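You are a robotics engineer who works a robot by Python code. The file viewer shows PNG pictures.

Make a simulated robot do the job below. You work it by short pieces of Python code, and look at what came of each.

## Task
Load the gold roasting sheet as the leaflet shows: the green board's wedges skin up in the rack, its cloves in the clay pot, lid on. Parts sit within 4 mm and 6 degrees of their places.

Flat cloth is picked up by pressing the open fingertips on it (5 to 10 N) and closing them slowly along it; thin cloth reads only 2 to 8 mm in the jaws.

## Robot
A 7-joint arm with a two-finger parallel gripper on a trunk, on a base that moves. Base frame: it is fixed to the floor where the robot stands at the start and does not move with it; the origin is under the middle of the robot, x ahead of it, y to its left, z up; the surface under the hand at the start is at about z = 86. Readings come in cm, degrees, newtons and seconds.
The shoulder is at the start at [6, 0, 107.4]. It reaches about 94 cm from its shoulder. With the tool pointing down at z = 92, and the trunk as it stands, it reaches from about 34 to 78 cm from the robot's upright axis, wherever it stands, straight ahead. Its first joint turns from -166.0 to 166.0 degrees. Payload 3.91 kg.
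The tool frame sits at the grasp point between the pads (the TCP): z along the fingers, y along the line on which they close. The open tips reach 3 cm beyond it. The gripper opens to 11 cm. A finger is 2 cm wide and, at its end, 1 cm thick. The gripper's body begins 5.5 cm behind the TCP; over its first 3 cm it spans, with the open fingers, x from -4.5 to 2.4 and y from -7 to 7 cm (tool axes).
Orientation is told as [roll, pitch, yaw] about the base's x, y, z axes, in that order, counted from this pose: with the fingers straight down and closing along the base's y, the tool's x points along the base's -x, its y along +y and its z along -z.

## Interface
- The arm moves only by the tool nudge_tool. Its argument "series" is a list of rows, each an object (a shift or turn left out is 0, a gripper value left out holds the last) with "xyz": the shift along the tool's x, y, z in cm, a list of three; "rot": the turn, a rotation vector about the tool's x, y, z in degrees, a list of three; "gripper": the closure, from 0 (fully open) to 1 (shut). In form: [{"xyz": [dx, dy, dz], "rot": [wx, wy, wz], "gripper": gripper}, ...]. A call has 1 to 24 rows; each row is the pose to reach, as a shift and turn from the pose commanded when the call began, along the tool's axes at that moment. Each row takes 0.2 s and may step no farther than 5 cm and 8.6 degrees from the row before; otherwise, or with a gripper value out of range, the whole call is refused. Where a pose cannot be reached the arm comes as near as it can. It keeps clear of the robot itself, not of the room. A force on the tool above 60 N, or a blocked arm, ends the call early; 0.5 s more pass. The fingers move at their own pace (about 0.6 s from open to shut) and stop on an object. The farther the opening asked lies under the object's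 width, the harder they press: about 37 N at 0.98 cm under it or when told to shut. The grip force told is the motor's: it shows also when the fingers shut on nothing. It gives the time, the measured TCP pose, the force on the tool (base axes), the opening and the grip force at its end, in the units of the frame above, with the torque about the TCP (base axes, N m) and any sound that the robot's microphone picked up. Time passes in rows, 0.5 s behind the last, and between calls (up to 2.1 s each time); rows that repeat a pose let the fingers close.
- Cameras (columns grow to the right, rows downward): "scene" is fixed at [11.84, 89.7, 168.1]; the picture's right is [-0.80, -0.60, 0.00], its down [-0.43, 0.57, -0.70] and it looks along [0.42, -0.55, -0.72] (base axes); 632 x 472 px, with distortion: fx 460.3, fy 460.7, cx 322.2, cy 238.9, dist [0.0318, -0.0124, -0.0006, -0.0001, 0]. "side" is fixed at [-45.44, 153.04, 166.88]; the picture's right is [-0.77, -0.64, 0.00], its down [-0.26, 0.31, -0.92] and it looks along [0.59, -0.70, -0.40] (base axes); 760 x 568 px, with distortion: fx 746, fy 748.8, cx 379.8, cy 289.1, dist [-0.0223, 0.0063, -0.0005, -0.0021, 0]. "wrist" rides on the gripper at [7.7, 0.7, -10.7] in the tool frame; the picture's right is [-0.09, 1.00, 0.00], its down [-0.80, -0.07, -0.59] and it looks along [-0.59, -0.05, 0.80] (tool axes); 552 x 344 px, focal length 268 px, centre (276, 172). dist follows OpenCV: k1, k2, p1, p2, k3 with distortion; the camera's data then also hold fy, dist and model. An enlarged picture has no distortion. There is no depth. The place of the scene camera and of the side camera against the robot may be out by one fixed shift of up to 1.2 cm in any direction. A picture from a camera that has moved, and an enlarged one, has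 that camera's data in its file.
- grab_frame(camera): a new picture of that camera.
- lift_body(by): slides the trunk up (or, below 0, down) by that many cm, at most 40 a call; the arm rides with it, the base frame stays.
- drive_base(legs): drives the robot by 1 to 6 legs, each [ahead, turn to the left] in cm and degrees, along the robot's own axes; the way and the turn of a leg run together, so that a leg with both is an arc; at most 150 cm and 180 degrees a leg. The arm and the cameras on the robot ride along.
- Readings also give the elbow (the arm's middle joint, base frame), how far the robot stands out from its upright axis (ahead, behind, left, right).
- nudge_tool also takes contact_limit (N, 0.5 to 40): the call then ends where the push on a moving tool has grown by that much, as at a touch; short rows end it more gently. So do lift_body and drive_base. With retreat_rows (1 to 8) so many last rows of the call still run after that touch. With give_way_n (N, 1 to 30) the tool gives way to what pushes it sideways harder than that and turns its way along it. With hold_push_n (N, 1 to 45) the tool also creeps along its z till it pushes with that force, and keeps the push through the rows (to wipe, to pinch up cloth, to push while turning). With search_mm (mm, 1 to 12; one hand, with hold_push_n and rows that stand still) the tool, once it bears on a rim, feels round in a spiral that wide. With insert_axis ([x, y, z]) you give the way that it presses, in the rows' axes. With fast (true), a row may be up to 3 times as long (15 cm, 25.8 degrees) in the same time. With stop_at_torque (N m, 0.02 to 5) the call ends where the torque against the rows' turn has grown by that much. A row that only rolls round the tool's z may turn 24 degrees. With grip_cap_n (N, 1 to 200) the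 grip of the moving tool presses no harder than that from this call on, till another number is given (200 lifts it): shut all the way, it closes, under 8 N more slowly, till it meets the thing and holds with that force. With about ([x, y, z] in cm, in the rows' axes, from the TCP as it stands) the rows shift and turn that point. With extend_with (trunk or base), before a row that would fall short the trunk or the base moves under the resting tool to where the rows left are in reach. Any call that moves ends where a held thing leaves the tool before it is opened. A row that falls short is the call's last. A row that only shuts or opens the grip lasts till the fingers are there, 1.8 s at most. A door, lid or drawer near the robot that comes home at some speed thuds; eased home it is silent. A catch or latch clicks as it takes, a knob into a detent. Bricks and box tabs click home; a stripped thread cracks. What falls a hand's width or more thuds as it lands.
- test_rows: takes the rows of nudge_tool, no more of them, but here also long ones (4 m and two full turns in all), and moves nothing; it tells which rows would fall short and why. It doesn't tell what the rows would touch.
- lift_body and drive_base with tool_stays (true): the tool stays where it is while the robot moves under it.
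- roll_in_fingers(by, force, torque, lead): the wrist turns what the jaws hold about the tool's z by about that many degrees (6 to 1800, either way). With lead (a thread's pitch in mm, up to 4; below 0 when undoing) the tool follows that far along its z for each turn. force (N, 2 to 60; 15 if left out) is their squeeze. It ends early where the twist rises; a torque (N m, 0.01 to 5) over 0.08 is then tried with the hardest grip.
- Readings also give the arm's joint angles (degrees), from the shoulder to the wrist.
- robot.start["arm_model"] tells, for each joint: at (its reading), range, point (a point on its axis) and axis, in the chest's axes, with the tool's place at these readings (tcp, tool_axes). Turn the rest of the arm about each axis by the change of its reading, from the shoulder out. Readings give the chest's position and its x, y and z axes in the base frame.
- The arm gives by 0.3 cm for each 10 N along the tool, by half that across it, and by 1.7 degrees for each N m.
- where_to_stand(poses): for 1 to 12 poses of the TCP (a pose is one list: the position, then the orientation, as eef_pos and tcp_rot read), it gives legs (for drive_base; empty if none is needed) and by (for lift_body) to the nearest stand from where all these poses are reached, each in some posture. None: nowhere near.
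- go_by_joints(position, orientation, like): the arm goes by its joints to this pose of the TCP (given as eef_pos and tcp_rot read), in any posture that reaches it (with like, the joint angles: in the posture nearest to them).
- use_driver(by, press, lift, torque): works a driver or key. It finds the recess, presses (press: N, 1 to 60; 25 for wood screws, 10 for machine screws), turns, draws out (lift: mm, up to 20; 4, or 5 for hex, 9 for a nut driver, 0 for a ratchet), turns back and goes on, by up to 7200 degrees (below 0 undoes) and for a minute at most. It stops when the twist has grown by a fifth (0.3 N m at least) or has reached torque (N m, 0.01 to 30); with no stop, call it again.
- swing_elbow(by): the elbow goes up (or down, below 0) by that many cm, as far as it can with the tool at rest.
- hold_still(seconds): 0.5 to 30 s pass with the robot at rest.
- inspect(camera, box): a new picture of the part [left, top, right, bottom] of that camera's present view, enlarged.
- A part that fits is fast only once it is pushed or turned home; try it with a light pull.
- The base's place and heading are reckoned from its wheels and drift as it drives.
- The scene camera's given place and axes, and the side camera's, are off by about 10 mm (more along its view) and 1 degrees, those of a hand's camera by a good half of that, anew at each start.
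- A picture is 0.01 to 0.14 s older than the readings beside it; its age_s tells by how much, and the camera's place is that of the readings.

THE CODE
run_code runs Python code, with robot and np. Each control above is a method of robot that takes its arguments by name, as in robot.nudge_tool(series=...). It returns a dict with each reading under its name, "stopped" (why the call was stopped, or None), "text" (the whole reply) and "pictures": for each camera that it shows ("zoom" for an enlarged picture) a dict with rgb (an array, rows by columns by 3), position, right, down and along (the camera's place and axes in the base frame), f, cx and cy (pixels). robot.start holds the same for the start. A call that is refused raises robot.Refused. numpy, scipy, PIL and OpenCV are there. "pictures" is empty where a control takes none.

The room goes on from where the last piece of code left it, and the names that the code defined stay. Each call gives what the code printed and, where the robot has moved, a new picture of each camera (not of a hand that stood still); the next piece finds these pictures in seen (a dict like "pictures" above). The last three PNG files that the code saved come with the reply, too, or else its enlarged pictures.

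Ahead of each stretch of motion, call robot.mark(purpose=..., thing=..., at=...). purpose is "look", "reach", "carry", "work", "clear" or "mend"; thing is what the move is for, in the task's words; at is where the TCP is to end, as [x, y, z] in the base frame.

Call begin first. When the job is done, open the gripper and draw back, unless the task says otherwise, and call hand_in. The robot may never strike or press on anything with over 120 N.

Request:
begin()

```text
The code runs in /workdir/runs/start0.
clock: 0.0
eef_pos: [46.72, -10.63, 119.15]
tcp_rot: [0.0, 0.0, 0.0]
wrist_force: [-1.1, 0.2, 0.1]
wrist_torque: [-0.04, -0.01, 0.01]
opening: 11.01
gripper_force: 0.1
joint angles: [22.7, 5.4, 8.8, 99.5, -0.9, 75.2, -13.7]
elbow: [13.23, -2.26, 144.8]
trunk travel left (down, up): [-51.9, 9.1]
robot x, y, heading: [0.14, 0.28, 0.2]
stands out: [51.5, 25.0, 25.8, 25.8]
chest position: [-0.07, -0.05, 107.51]
chest axes: [[1.0, 0.0, 0.0], [0.0, 1.0, 0.0], [0.0, 0.0, 1.0]]
at 0 s; pictures: scene, wrist, side
```

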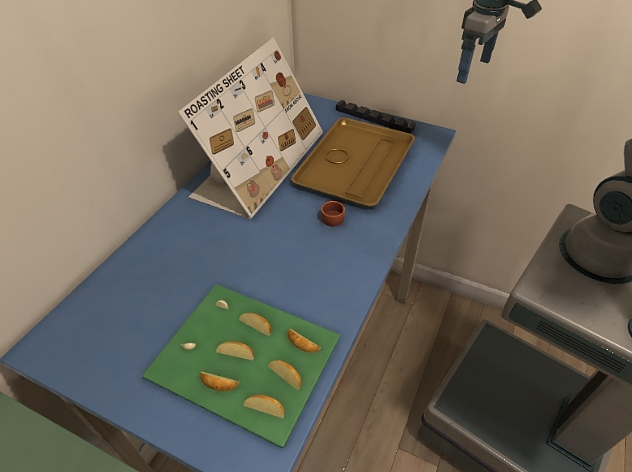

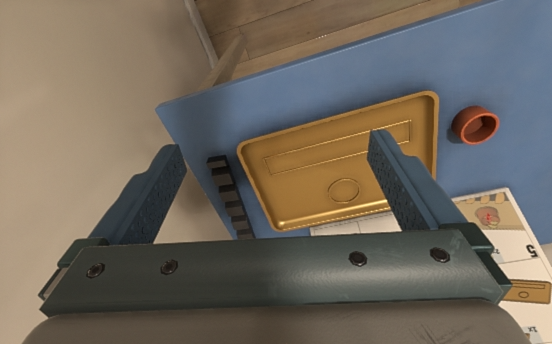

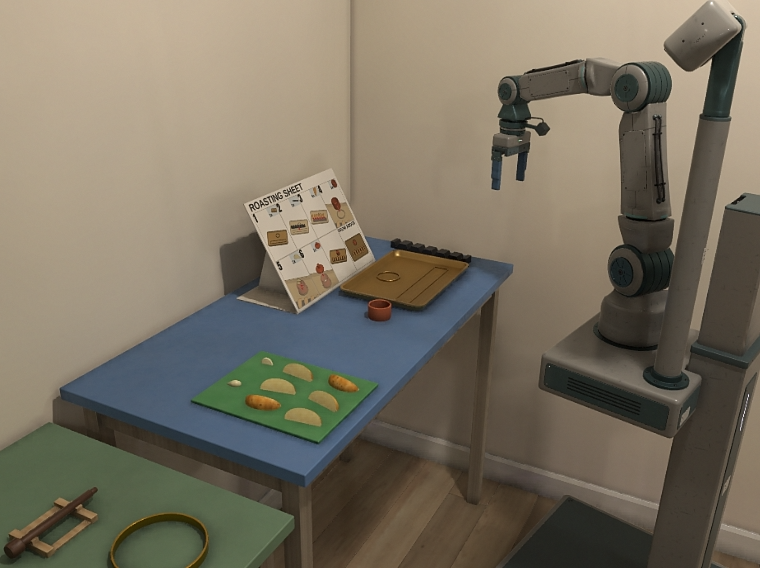

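```python
from PIL import Image
import cv2
print(robot.start.keys())
print(robot.start['arm_model'])
def zoom(cam,box,name):
    r=robot.inspect(camera=cam,box=box)
    p=r['pictures']['zoom']
    Image.fromarray(p['rgb']).save(name)
    print({k:(v if k!='rgb' else v.shape) for k,v in p.items()})
    return p
z1=zoom('scene',[170,30,330,225],'a.png')
z2=zoom('side',[235,160,385,320],'b.png')
for c,p in robot.start['pictures'].items(): print(c,{k:(v if k!='rgb' else v.shape) for k,v in p.items()})
```

```text
dict_keys(['stopped', 'text', 'clock', 'eef_pos', 'tcp_rot', 'wrist_force', 'wrist_torque', 'opening', 'gripper_force', 'joint angles', 'elbow', 'trunk travel left (down, up)', 'robot x, y, heading', 'stands out', 'chest position', 'chest axes', 'pictures', 'arm_model'])
{'at': [22.71, 5.41, 8.84, 99.47, -0.85, 75.18, -13.7], 'range': [[-164.0, 164.0], [-84.0, 118.0], [-147.0, 147.0], [2.0, 147.0], [-164.0, 164.0], [-115.0, 115.0], [-172.0, 172.0]], 'point': [[6.0, 0.0, -15.99], [6.0, 0.0, 0.01], [6.99, -0.42, 11.36], [12.95, -2.29, 37.49], [24.4, -5.14, 38.28], [46.75, -10.58, 32.19], [46.76, -10.58, 25.19]], 'axis': [[0.0, 0.0, -1.0], [0.3861, 0.9225, 0.0001], [0.0869, -0.0364, 0.9955], [0.2404, 0.9706, 0.0145], [0.9393, -0.2288, -0.2557], [0.2367, 0.9716, 0.0001], [0.0001, 0.0001, -1.0]], 'slides': [False, False, False, False, False, False, False], 'tcp': [46.76, -10.58, 11.69], 'tool_axes': [[-1.0, 0.0, -0.0001], [0.0, 1.0, 0.0001], [0.0001, 0.0001, -1.0]]}
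{'position': array([ 11.84,  89.7 , 168.1 ]), 'right': array([-0.7974, -0.6034,  0.    ]), 'down': array([-0.4334,  0.5728, -0.6957]), 'along': array([ 0.4198, -0.5548, -0.7183]), 'f': 1123.4, 'cx': 491.5, 'cy': 506.0, 'age_s': 0.031, 'rgb': (472, 632, 3)}
{'position': array([-45.44, 153.04, 166.88]), 'right': array([-0.7655, -0.6434,  0.    ]), 'down': array([-0.2567,  0.3054, -0.917 ]), 'along': array([ 0.59  , -0.7019, -0.399 ]), 'f': 2659.0, 'cx': 628.4, 'cy': 458.5, 'age_s': 0.035, 'rgb': (568, 760, 3)}
scene {'position': array([ 11.84,  89.7 , 168.1 ]), 'right': array([-0.7974, -0.6034,  0.    ]), 'down': array([-0.4334,  0.5728, -0.6957]), 'along': array([ 0.4198, -0.5548, -0.7183]), 'f': 460.3, 'cx': 322.2, 'cy': 238.9, 'fy': 460.7, 'dist': array([ 0.0318, -0.0124, -0.0006, -0.0001,  0.    ]), 'model': 'radial', 'age_s': 0.031, 'rgb': (472, 632, 3)}
wrist {'position': array([ 39.16,  -9.78, 129.74]), 'right': array([ 8.92e-02,  9.96e-01, -4.00e-04]), 'down': array([ 0.8008, -0.0714,  0.5947]), 'along': array([ 0.5923, -0.0533, -0.8039]), 'f': 268.1, 'cx': 276.0, 'cy': 172.0, 'age_s': 0.024, 'rgb': (344, 552, 3)}
side {'position': array([-45.44, 153.04, 166.88]), 'right': array([-0.7655, -0.6434,  0.    ]), 'down': array([-0.2567,  0.3054, -0.917 ]), 'along': array([ 0.59  , -0.7019, -0.399 ]), 'f': 746.0, 'cx': 379.8, 'cy': 289.1, 'fy': 748.8, 'dist': array([-0.0223,  0.0063, -0.0005, -0.0021,  0.    ]), 'model': 'radial', 'age_s': 0.035, 'rgb': (568, 760, 3)}
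at 0 s; pictures: a.png, b.png
```

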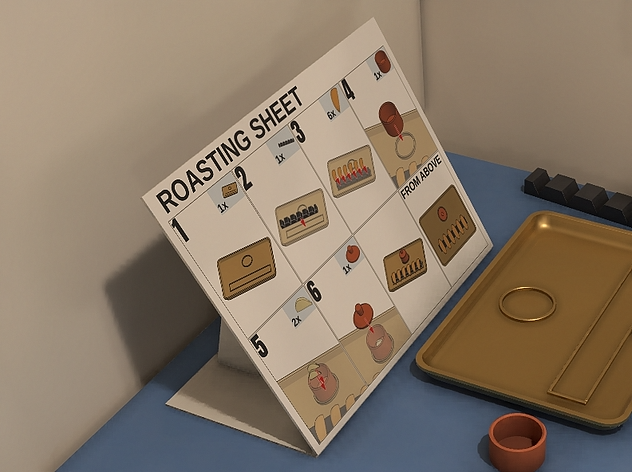

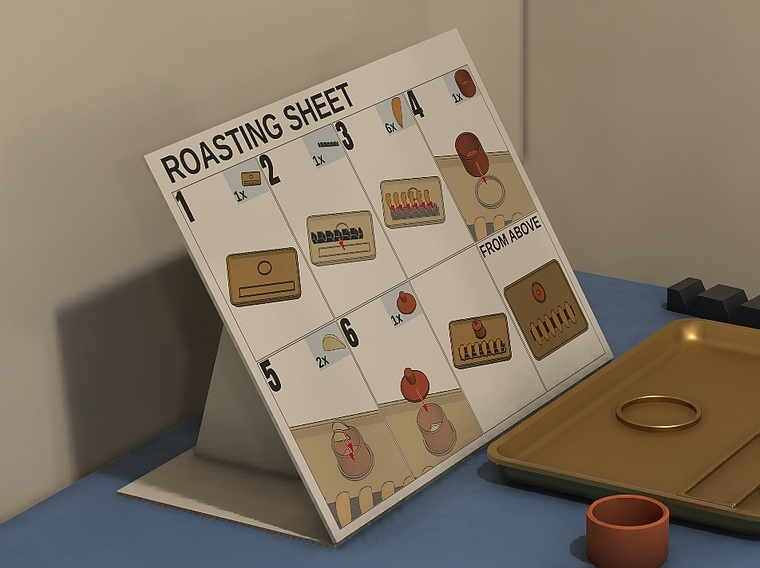

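```python
def zoom(cam,box,name=None):
    r=robot.inspect(camera=cam,box=box)
    p=r['pictures']['zoom']
    if name: Image.fromarray(p['rgb']).save(name)
    return p
# rectified leaflet from side, mosaics
def rect_leaf(box,name):
    p=zoom('side',box)
    return p
src=np.array([[144,156],[457,28],[613,357],[336,543]],float)
def z2z(pts,a,b):
    return np.c_[(pts[:,0]-a['cx'])/a['f']*b['f']+b['cx'],(pts[:,1]-a['cy'])/a['f']*b['f']+b['cy']]
W,H=1600,1200
out=np.zeros((H,W,3),np.uint8)
for box in ([240,160,366,254],[260,225,386,319]):
    p=zoom('side',box)
    s=z2z(src,z2,p)
    M=cv2.getPerspectiveTransform(s.astype('f4'),np.array([[0,0],[W,0],[W,H],[0,H]],'f4'))
    w=cv2.warpPerspective(p['rgb'],M,(W,H),flags=cv2.INTER_CUBIC)
    m=cv2.warpPerspective(np.ones(p['rgb'].shape[:2],np.uint8),M,(W,H),flags=cv2.INTER_NEAREST)
    m=cv2.erode(m,np.ones((9,9),np.uint8))
    out[m>0]=w[m>0]
Image.fromarray(out).save('a.png')
zoom('scene',[280,80,470,230],'b.png')
zoom('scene',[130,270,360,460],'c.png')
```

```text
at 0 s; pictures: a.png, b.png, c.png
```

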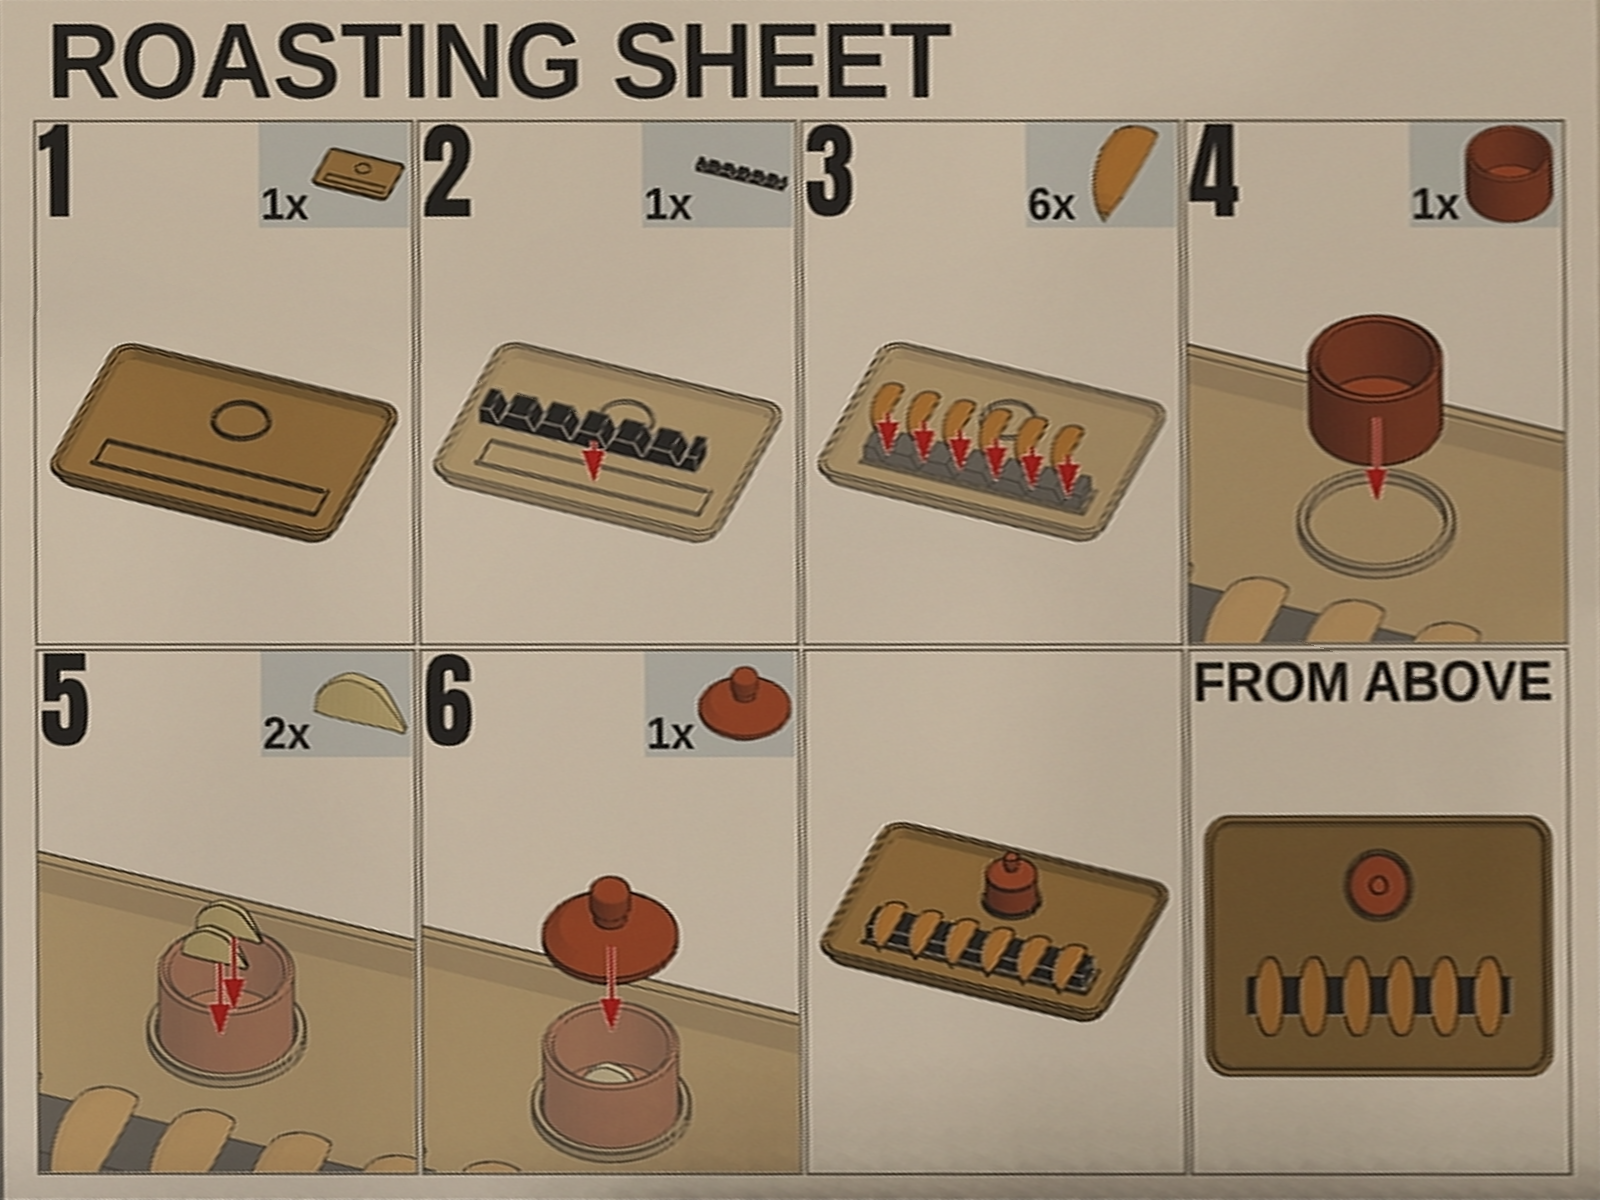

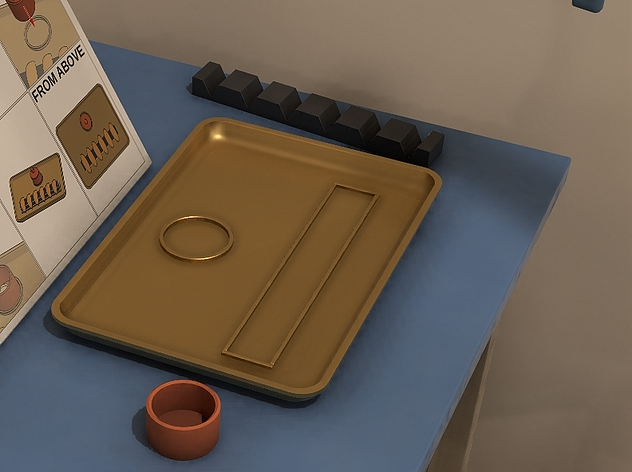

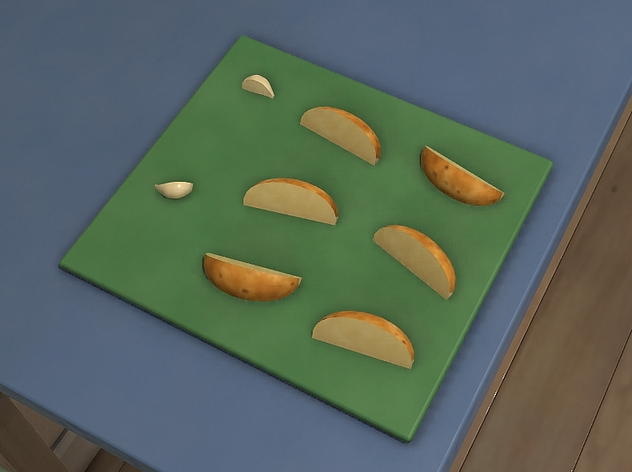

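```python
zoom('side',[0,380,320,568],'a.png')
zoom('wrist',[140,40,552,344],'b.png')
zoom('side',[330,200,530,340],'c.png')
```

```text
at 0 s; pictures: a.png, b.png, c.png
```

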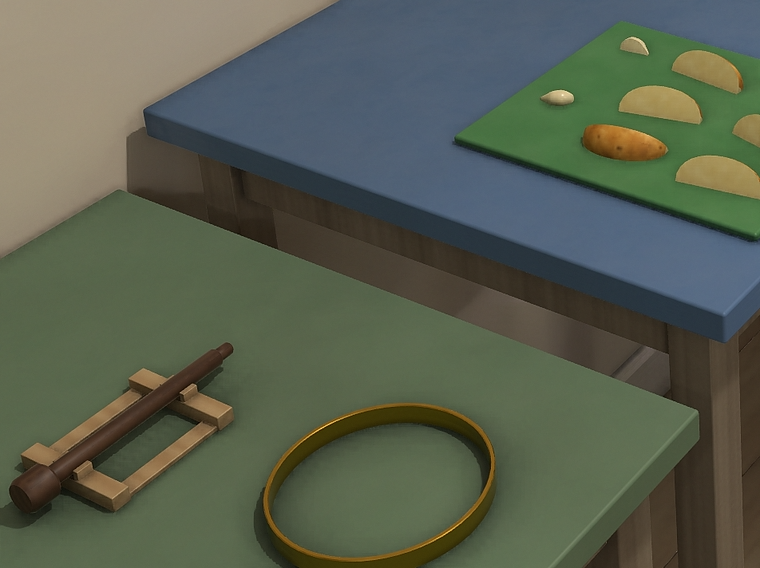

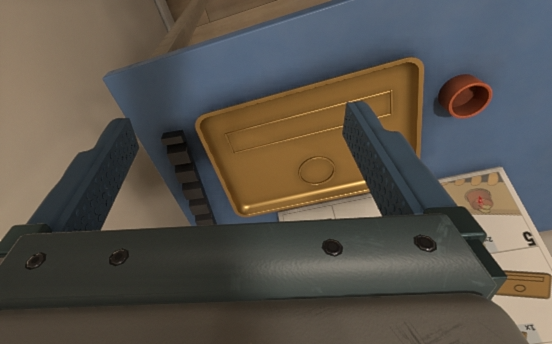

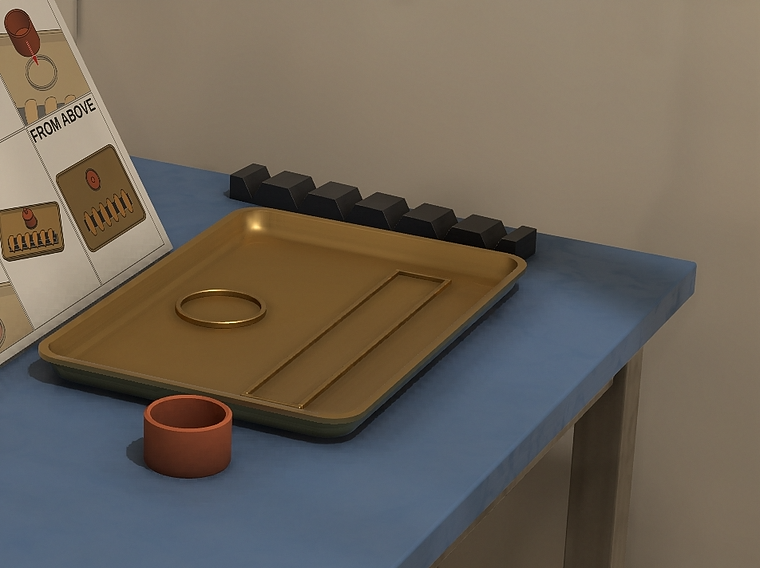

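```python
from scipy.spatial.transform import Rotation as Rot
np.set_printoptions(precision=2,suppress=True,linewidth=150)
def camR(p): return np.array([p['right'],p['down'],p['along']],float).T
def ray(p,uv):
    uv=np.array(uv,float)
    fy=p.get('fy',p['f'])
    if 'dist' in p:
        K=np.array([[p['f'],0,p['cx']],[0,fy,p['cy']],[0,0,1]])
        n=cv2.undistortPoints(uv.reshape(1,1,2),K,np.array(p['dist'],float)).ravel()
    else: n=np.array([(uv[0]-p['cx'])/p['f'],(uv[1]-p['cy'])/fy])
    d=camR(p)@np.array([n[0],n[1],1]); return np.array(p['position'],float),d/np.linalg.norm(d)
def onz(p,uv,z):
    o,d=ray(p,uv); return o+d*(z-o[2])/d[2]
def proj(p,X):
    X=np.atleast_2d(np.array(X,float)); c=(X-p['position'])@camR(p)
    x=c[:,0]/c[:,2]; y=c[:,1]/c[:,2]
    if 'dist' in p:
        k1,k2,p1,p2,k3=p['dist']; r2=x*x+y*y; k=1+k1*r2+k2*r2**2+k3*r2**3
        x,y=x*k+2*p1*x*y+p2*(r2+2*x*x), y*k+p1*(r2+2*y*y)+2*p2*x*y
    return np.c_[x*p['f']+p['cx'],y*p.get('fy',p['f'])+p['cy']]
def tri(obs):
    A=np.zeros((3,3));b=np.zeros(3);rs=[ray(p,uv) for p,uv in obs]
    for o,d in rs:
        M=np.eye(3)-np.outer(d,d);A+=M;b+=M@o
    X=np.linalg.solve(A,b)
    return X,[float(np.linalg.norm(np.cross(X-o,d))) for o,d in rs]
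P0=robot.start['pictures'];S=P0['scene'];D=P0['side'];Wr=P0['wrist']
pts={'table NR':[(S,(455.5,130)),(D,(513.5,265)),(Wr,(155,107))],
'table FL':[(S,(0.5,358)),(D,(61,388))],
'leaf TL':[(S,(178.5,111.5)),(D,(243.5,204))],
'leaf TR':[(S,(274,37.5)),(D,(331.5,168))],
'leaf BL':[(S,(250.5,218)),(D,(297.5,313)),(Wr,(508,188))],
'leaf BR':[(S,(322.5,132)),(D,(375.5,260.5)),(Wr,(310,227))],
'pot':[(S,(333,208.5)),(D,(379.5,304)),(Wr,(480,127))],
'ring':[(S,(337.5,156)),(D,(388,276.5)),(Wr,(344,190))],
'board1':[(S,(216,284.5)),(D,(261,351))],
'board2':[(S,(340,335)),(D,(378.5,383))],
'board3':[(S,(283.5,445.5)),(D,(319,440))],
'board4':[(S,(142,376)),(D,(191.5,401))],
}
for k,o in pts.items(): print(k,*tri(o), [onz(p,uv,86)[:2] for p,uv in o])
# shadow of leaflet
for nm,p,uvs in [('S',S,[(178.5,111.5),(274,37.5),(322.5,132)]),('D',D,[(243.5,204),(331.5,168),(375.5,260.5)])]:
    print(nm,[onz(p,uv,86)[:2] for uv in uvs])
```

```text
table NR [ 55.12 -31.77  87.02] [3.0836771676301593, 2.938314980634651, 0.20192083835157815] [array([ 55.04, -38.13]), array([ 55.44, -28.06]), array([ 55.67, -32.18])]
table FL [94.16 91.09 83.59] [1.153324260251574, 1.153324260251625] [array([90.55, 90.4 ]), array([91.86, 93.06])]
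leaf TL [102.12  30.99 108.72] [1.4003646250812172, 1.40036462508126] [array([134.36,   7.93]), array([162.8 , -16.82])]
leaf TR [111.97 -14.29 108.56] [2.2997019304565263, 2.2997019304565325] [array([148.15, -56.43]), array([174.3 , -75.93])]
leaf BL [78.92 34.47 87.  ] [2.190287524042651, 2.0734718043347717, 0.33218967048288384] [array([79.21, 31.5 ]), array([80.38, 35.73]), array([79.97, 35.98])]
leaf BR [87.25 -6.36 87.28] [2.7686171761062823, 2.611502497110947, 0.29580354093946454] [array([ 88.4 , -11.65]), array([88.82, -4.7 ]), array([88.41, -6.04])]
pot [62.45 21.64 89.89] [2.267087402930166, 2.249289801266583, 0.19491204350473953] [array([64.3 , 15.62]), array([68.  , 18.21]), array([64.6 , 24.89])]
ring [76.42  0.85 87.32] [2.753105095240443, 2.6569233510004304, 0.20914577468342888] [array([77.05, -4.09]), array([78.1 ,  2.46]), array([77.44,  1.36])]
board1 [72.84 52.54 84.43] [1.6958646958535664, 1.6958646958535846] [array([70.32, 52.23]), array([72.2 , 55.23])]
board2 [41.37 47.48 86.14] [1.7584515354638106, 1.7584515354637749] [array([40.25, 46.07]), array([42.53, 48.81])]
board3 [36.24 70.97 86.35] [1.5179057111674517, 1.517905711167455] [array([35.23, 69.84]), array([37.74, 71.62])]
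board4 [67.33 76.87 84.65] [1.2862963745654397, 1.2862963745654266] [array([65.3 , 76.31]), array([66.91, 78.56])]
S [array([134.36,   7.93]), array([148.15, -56.43]), array([ 88.4 , -11.65])]
D [array([162.8 , -16.82]), array([174.3 , -75.93]), array([88.82, -4.7 ])]
at 0 s; pictures: none, as the robot has not moved
```

```python
zoom('scene',[265,60,375,142],'a.png')
zoom('scene',[140,130,280,235],'b.png')
zoom('scene',[0,330,190,472],'c.png')
```

```text
at 0 s; pictures: a.png, b.png, c.png
```

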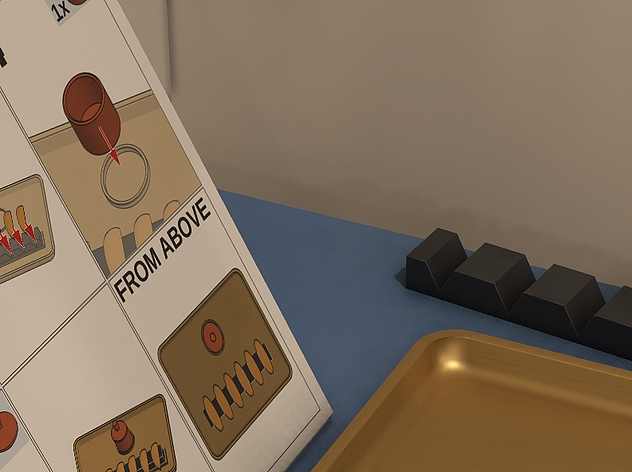

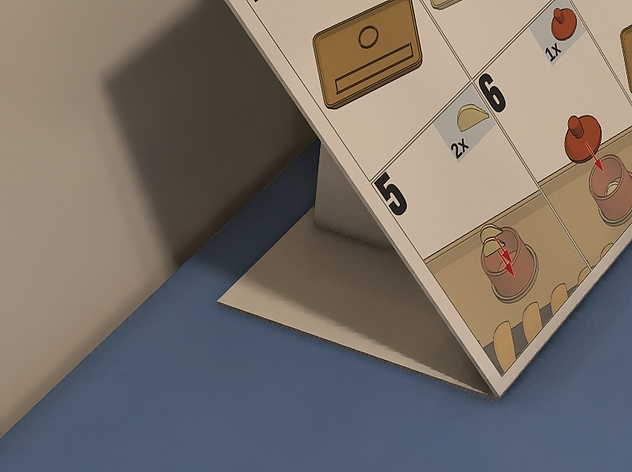

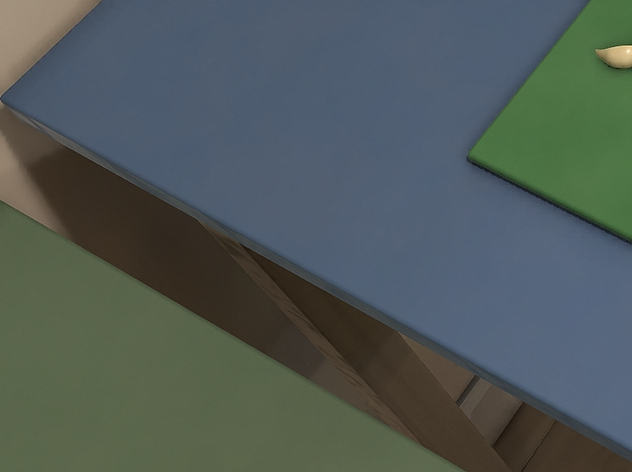

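```python
zb_side=zoom('side',[215,335,375,445],'a.png')
zb_scene=zoom('scene',[170,290,335,425],'b.png')
zr_side=zoom('side',[370,215,496,309],'c.png')
```

```text
at 0 s; pictures: a.png, b.png, c.png
```

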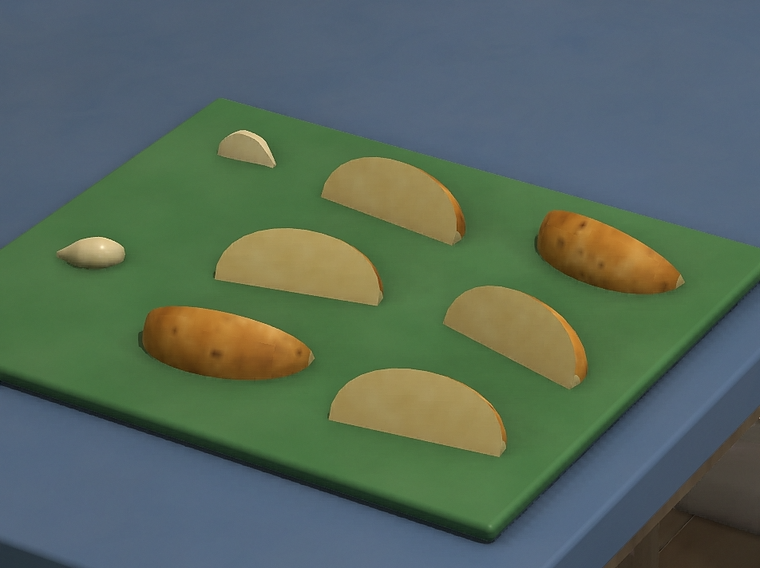

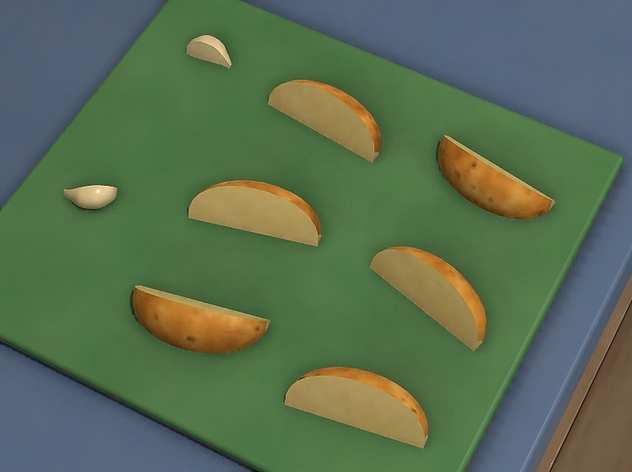

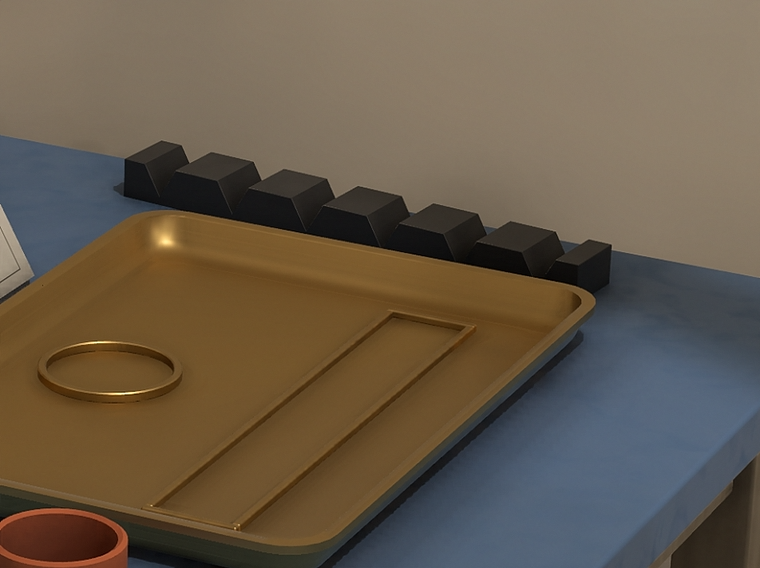

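```python
import pickle,time
def mosaic(cam,box,k=6):
    base=robot.grab_frame(camera=cam)['pictures'][cam]
    h,w=base['rgb'].shape[:2]
    l,t,r,b=box
    f=base['f']*k; cx=(base['cx']-l)*k; cy=(base['cy']-t)*k
    W=int((r-l)*k);H=int((b-t)*k)
    acc=np.zeros((H,W,3),np.float32);wt=np.zeros((H,W),np.float32)
    tw,th=w/k,h/k
    nx=max(1,int(np.ceil((r-l-tw)/(tw*0.85)))+1);ny=max(1,int(np.ceil((b-t-th)/(th*0.85)))+1)
    for x in np.linspace(l,max(l,r-tw),nx):
        for y in np.linspace(t,max(t,b-th),ny):
            x=min(x,w-tw);y=min(y,h-th)
            p=robot.inspect(camera=cam,box=[int(x),int(y),min(w,int(x+tw+.5)),min(h,int(y+th+.5))])['pictures']['zoom']
            s=f/p['f'];M=np.array([[s,0,cx-s*p['cx']],[0,s,cy-s*p['cy']]])
            hh,ww=p['rgb'].shape[:2]
            m=np.outer(np.minimum(np.arange(hh),np.arange(hh)[::-1]).clip(0,20)+.01,np.minimum(np.arange(ww),np.arange(ww)[::-1]).clip(0,20)+.01).astype('f4')
            mw=cv2.warpAffine(m,M,(W,H));acc+=cv2.warpAffine(p['rgb'].astype('f4'),M,(W,H),borderMode=cv2.BORDER_REPLICATE)*mw[...,None];wt+=mw
    out={kk:np.array(base[kk],float) for kk in('position','right','down','along')}
    out.update(f=f,cx=cx,cy=cy,rgb=(acc/np.maximum(wt,1e-6)[...,None]).clip(0,255).astype('u1'),cam=cam,box=box,k=k)
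    return out
def crops(p,uvs,name,half=30,s=5,cols=5,gamma=0.7,labels=None):
    tiles=[]
    for i,(u,v) in enumerate(uvs):
        u0,v0=int(round(u)),int(round(v))
        n=2*half*s
        M=np.array([[s,0,-(u0-half)*s],[0,s,-(v0-half)*s]],float)
        t=cv2.warpAffine(p['rgb'],M,(n,n),flags=cv2.INTER_CUBIC)
        t=(255*(t/255.)**gamma).astype('u1')
        c=half*s
        for j in range(-half,half+1,10):
            cv2.line(t,(c+j*s,0),(c+j*s,8),(255,255,0),1);cv2.line(t,(0,c+j*s),(8,c+j*s),(255,255,0),1)
        cv2.drawMarker(t,(int(round(c+(u-u0)*s)),int(round(c+(v-v0)*s))),(255,0,0),cv2.MARKER_CROSS,9,1)
        cv2.putText(t,f"{labels[i] if labels else i}:{u0},{v0}",(12,n-8),0,0.5,(255,255,255),1)
        cv2.rectangle(t,(0,0),(n-1,n-1),(0,0,0),1)
        tiles.append(t)
    while len(tiles)%cols: tiles.append(np.zeros_like(tiles[0]))
    Image.fromarray(np.vstack([np.hstack(tiles[i:i+cols]) for i in range(0,len(tiles),cols)])).save(name)
t=time.time()
MS=mosaic('scene',[0,0,560,472]);MD=mosaic('side',[40,100,570,500]);MW0=mosaic('wrist',[0,0,552,344],4)
print(time.time()-t,MS['rgb'].shape,MD['rgb'].shape,MW0['rgb'].shape)
def show(p,box,name,s=1,gamma=0.8,pts=None,lines=None):
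    l,t,r,b=[int(x) for x in box]
    im=cv2.warpAffine(p['rgb'],np.array([[s,0,-l*s],[0,s,-t*s]],float),(int((r-l)*s),int((b-t)*s)),flags=cv2.INTER_CUBIC if s>=1 else cv2.INTER_AREA)
    im=(255*(im/255.)**gamma).astype('u1')
    if lines is not None:
        for L in lines:
            cv2.polylines(im,[np.round((np.array(L)-[l,t])*s*16).astype(np.int32)],False,(0,255,255),1,cv2.LINE_AA,4)
    if pts is not None:
        for u,v in pts: cv2.drawMarker(im,(int(round((u-l)*s)),int(round((v-t)*s))),(255,0,0),cv2.MARKER_CROSS,7,1)
    Image.fromarray(im).save(name)
show(MS,[2650,0,3300,560],'a.png',2)
show(MD,[2600,100,3150,600],'b.png',2)
show(MW0,[0,0,2208,1376],'c.png',0.7)
```

```text
122.36680459976196 (2832, 3360, 3) (2400, 3180, 3) (1376, 2208, 3)
at 0 s; pictures: a.png, b.png, c.png
```

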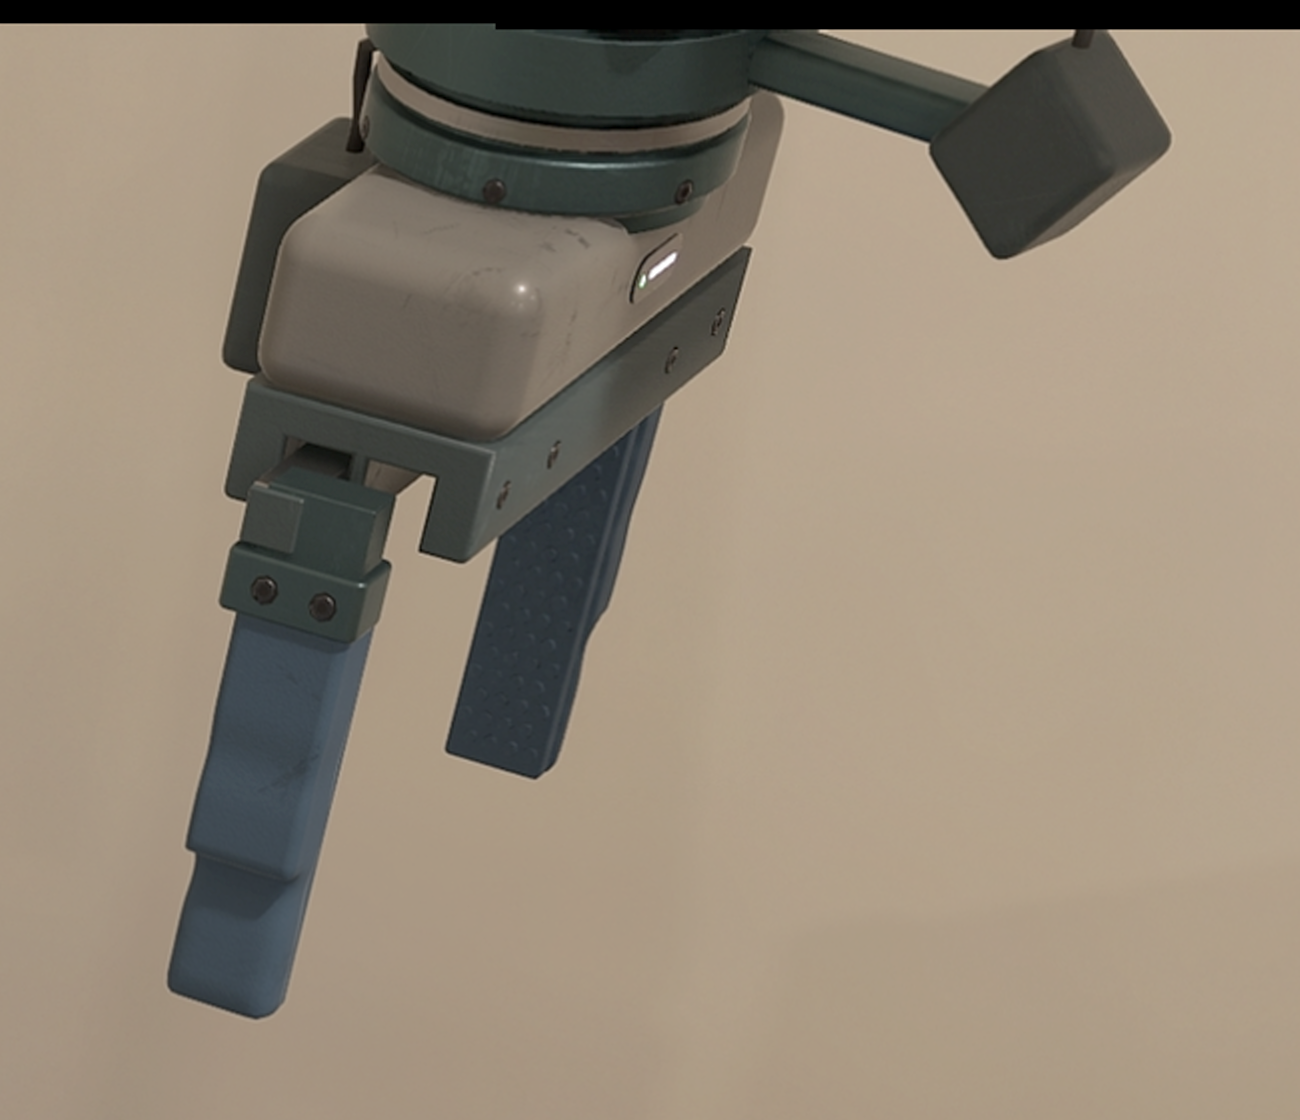

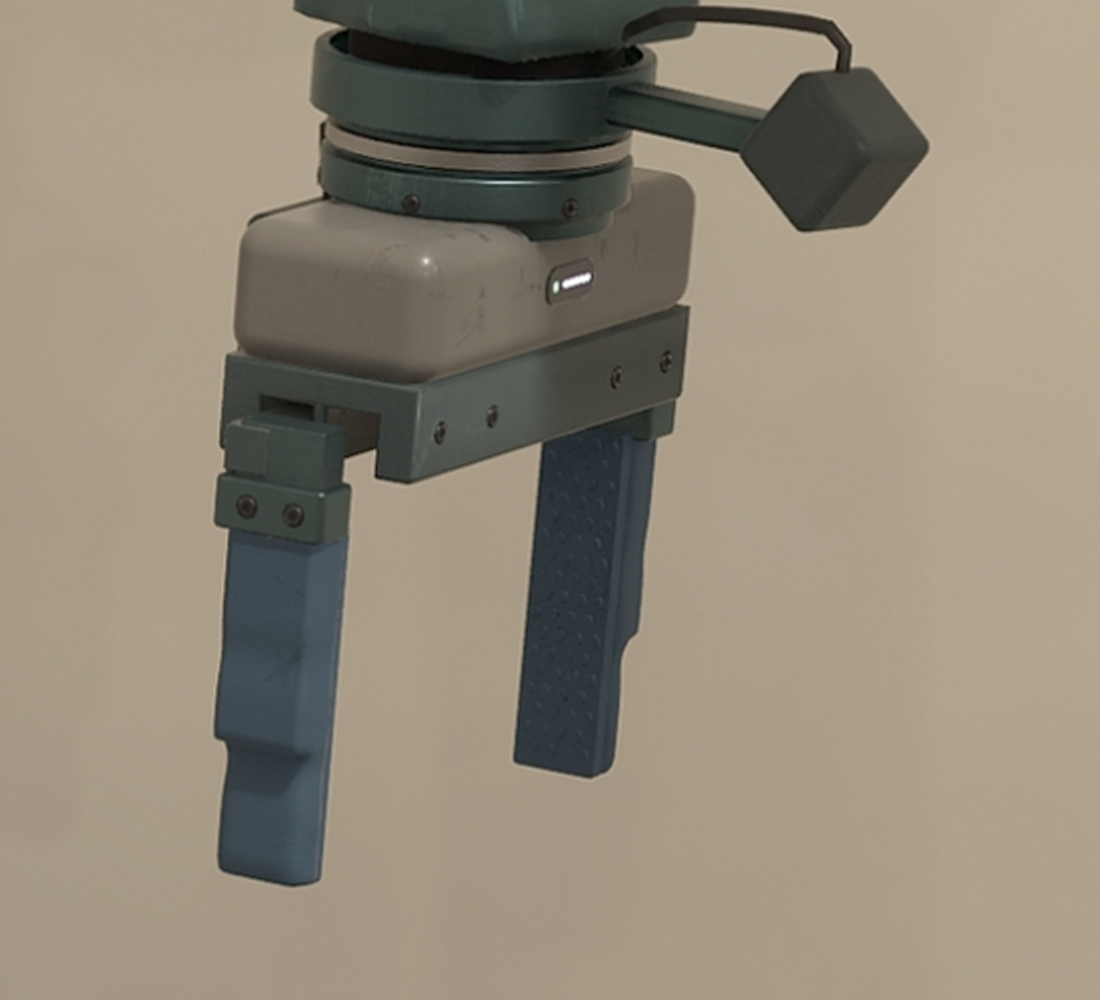

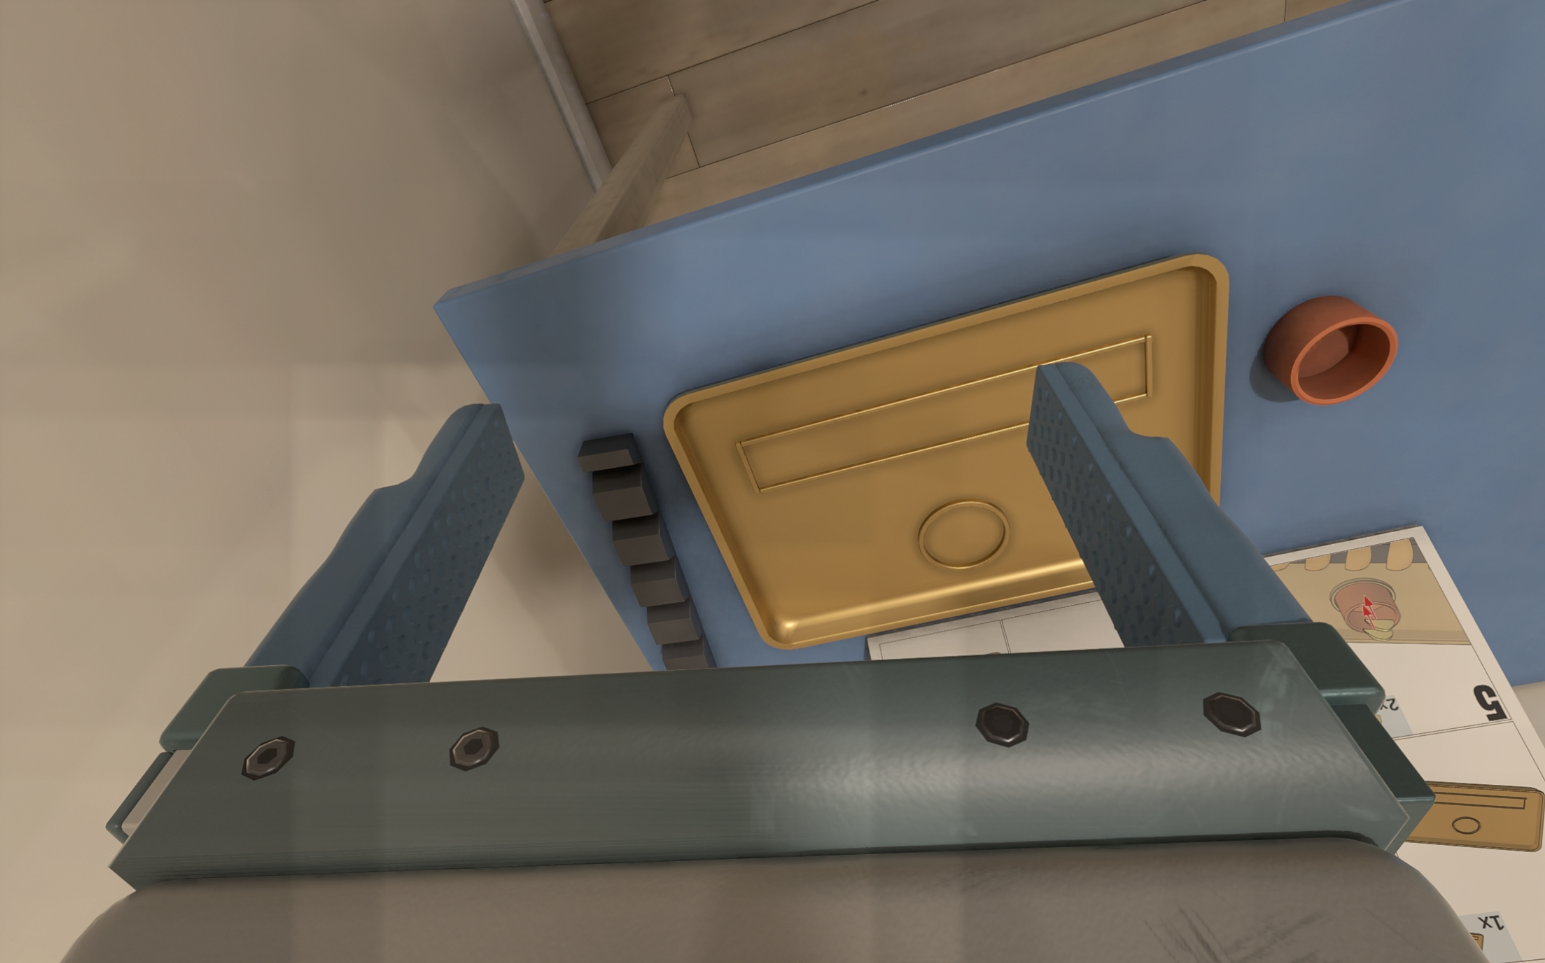

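```python
show(MS,[1400,500,2800,1400],'a.png',1)
show(MD,[1450,700,2900,1400],'b.png',1)
show(MW0,[600,330,2100,1000],'c.png',1)
```

```text
at 0 s; pictures: a.png, b.png, c.png
```

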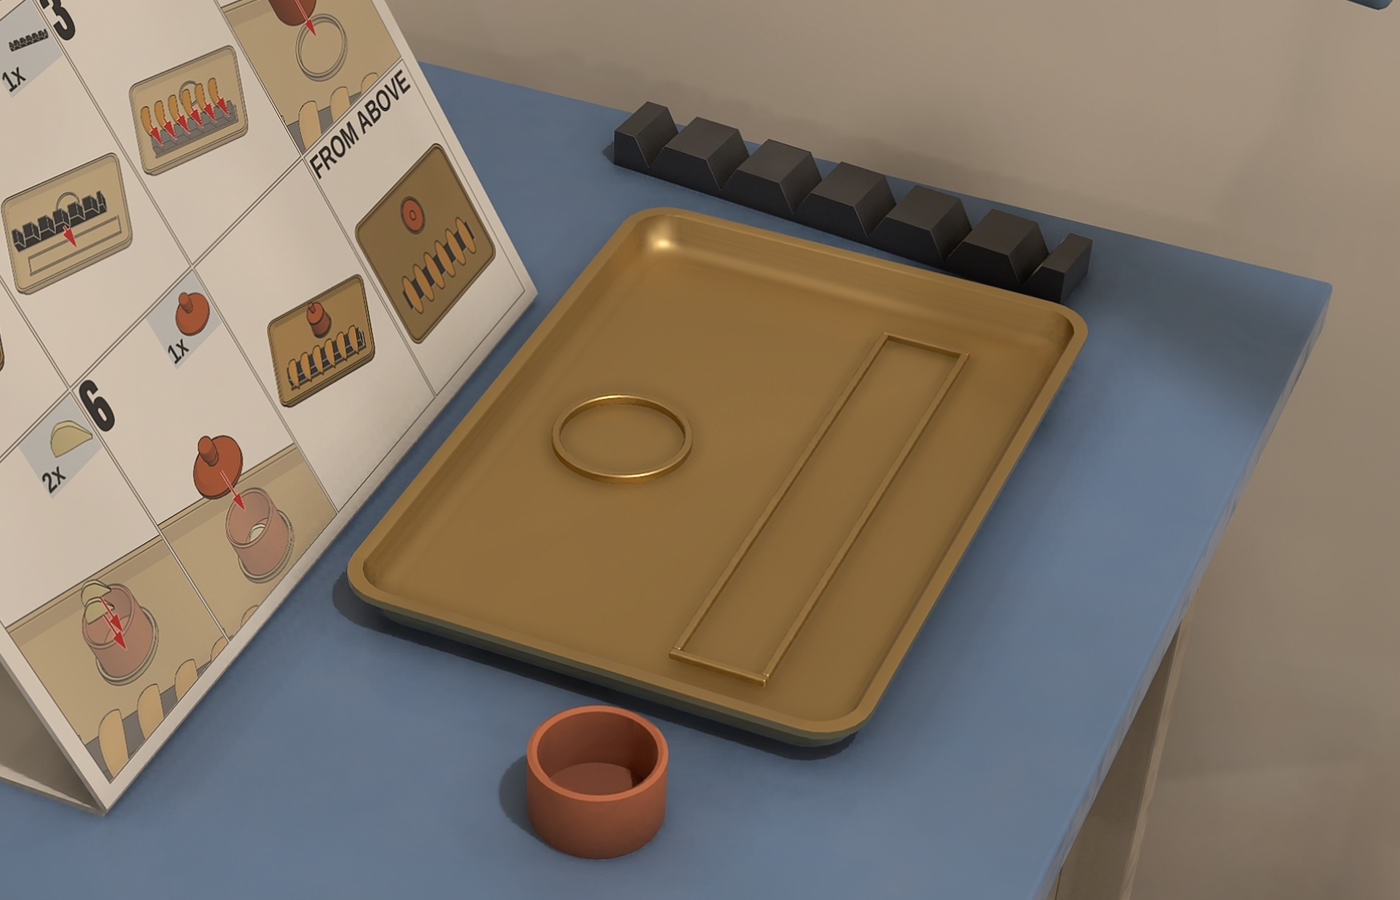

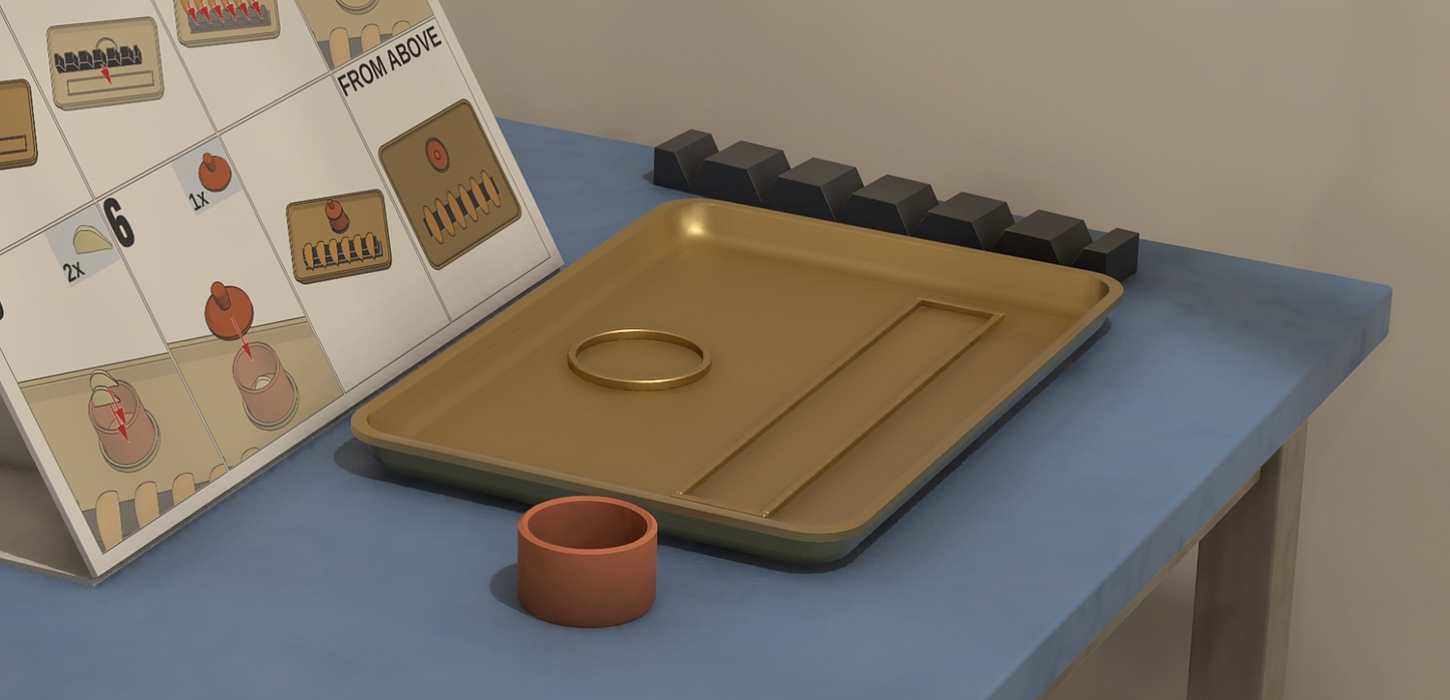

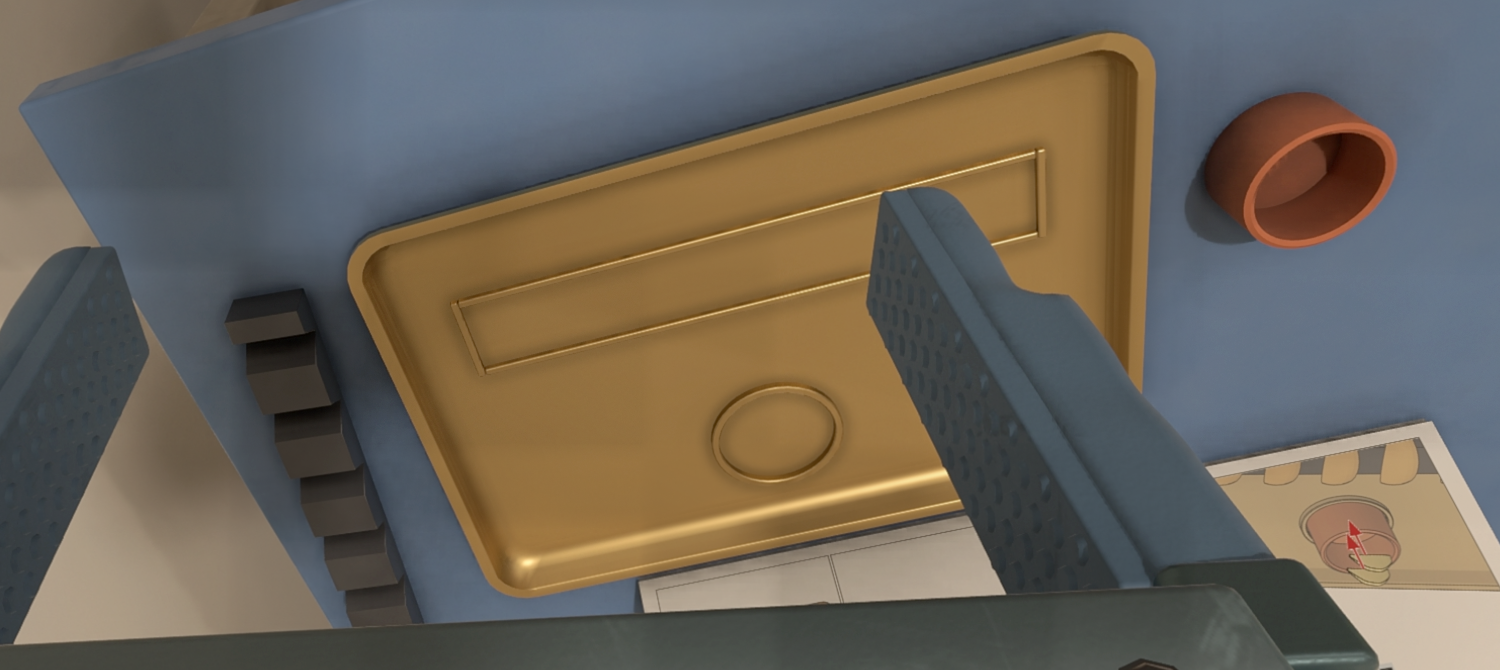

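```python
show(MS,[800,1650,2100,2720],'a.png',1.1)
show(MD,[860,1460,2080,2100],'b.png',1.25)
```

```text
at 0 s; pictures: a.png, b.png
```

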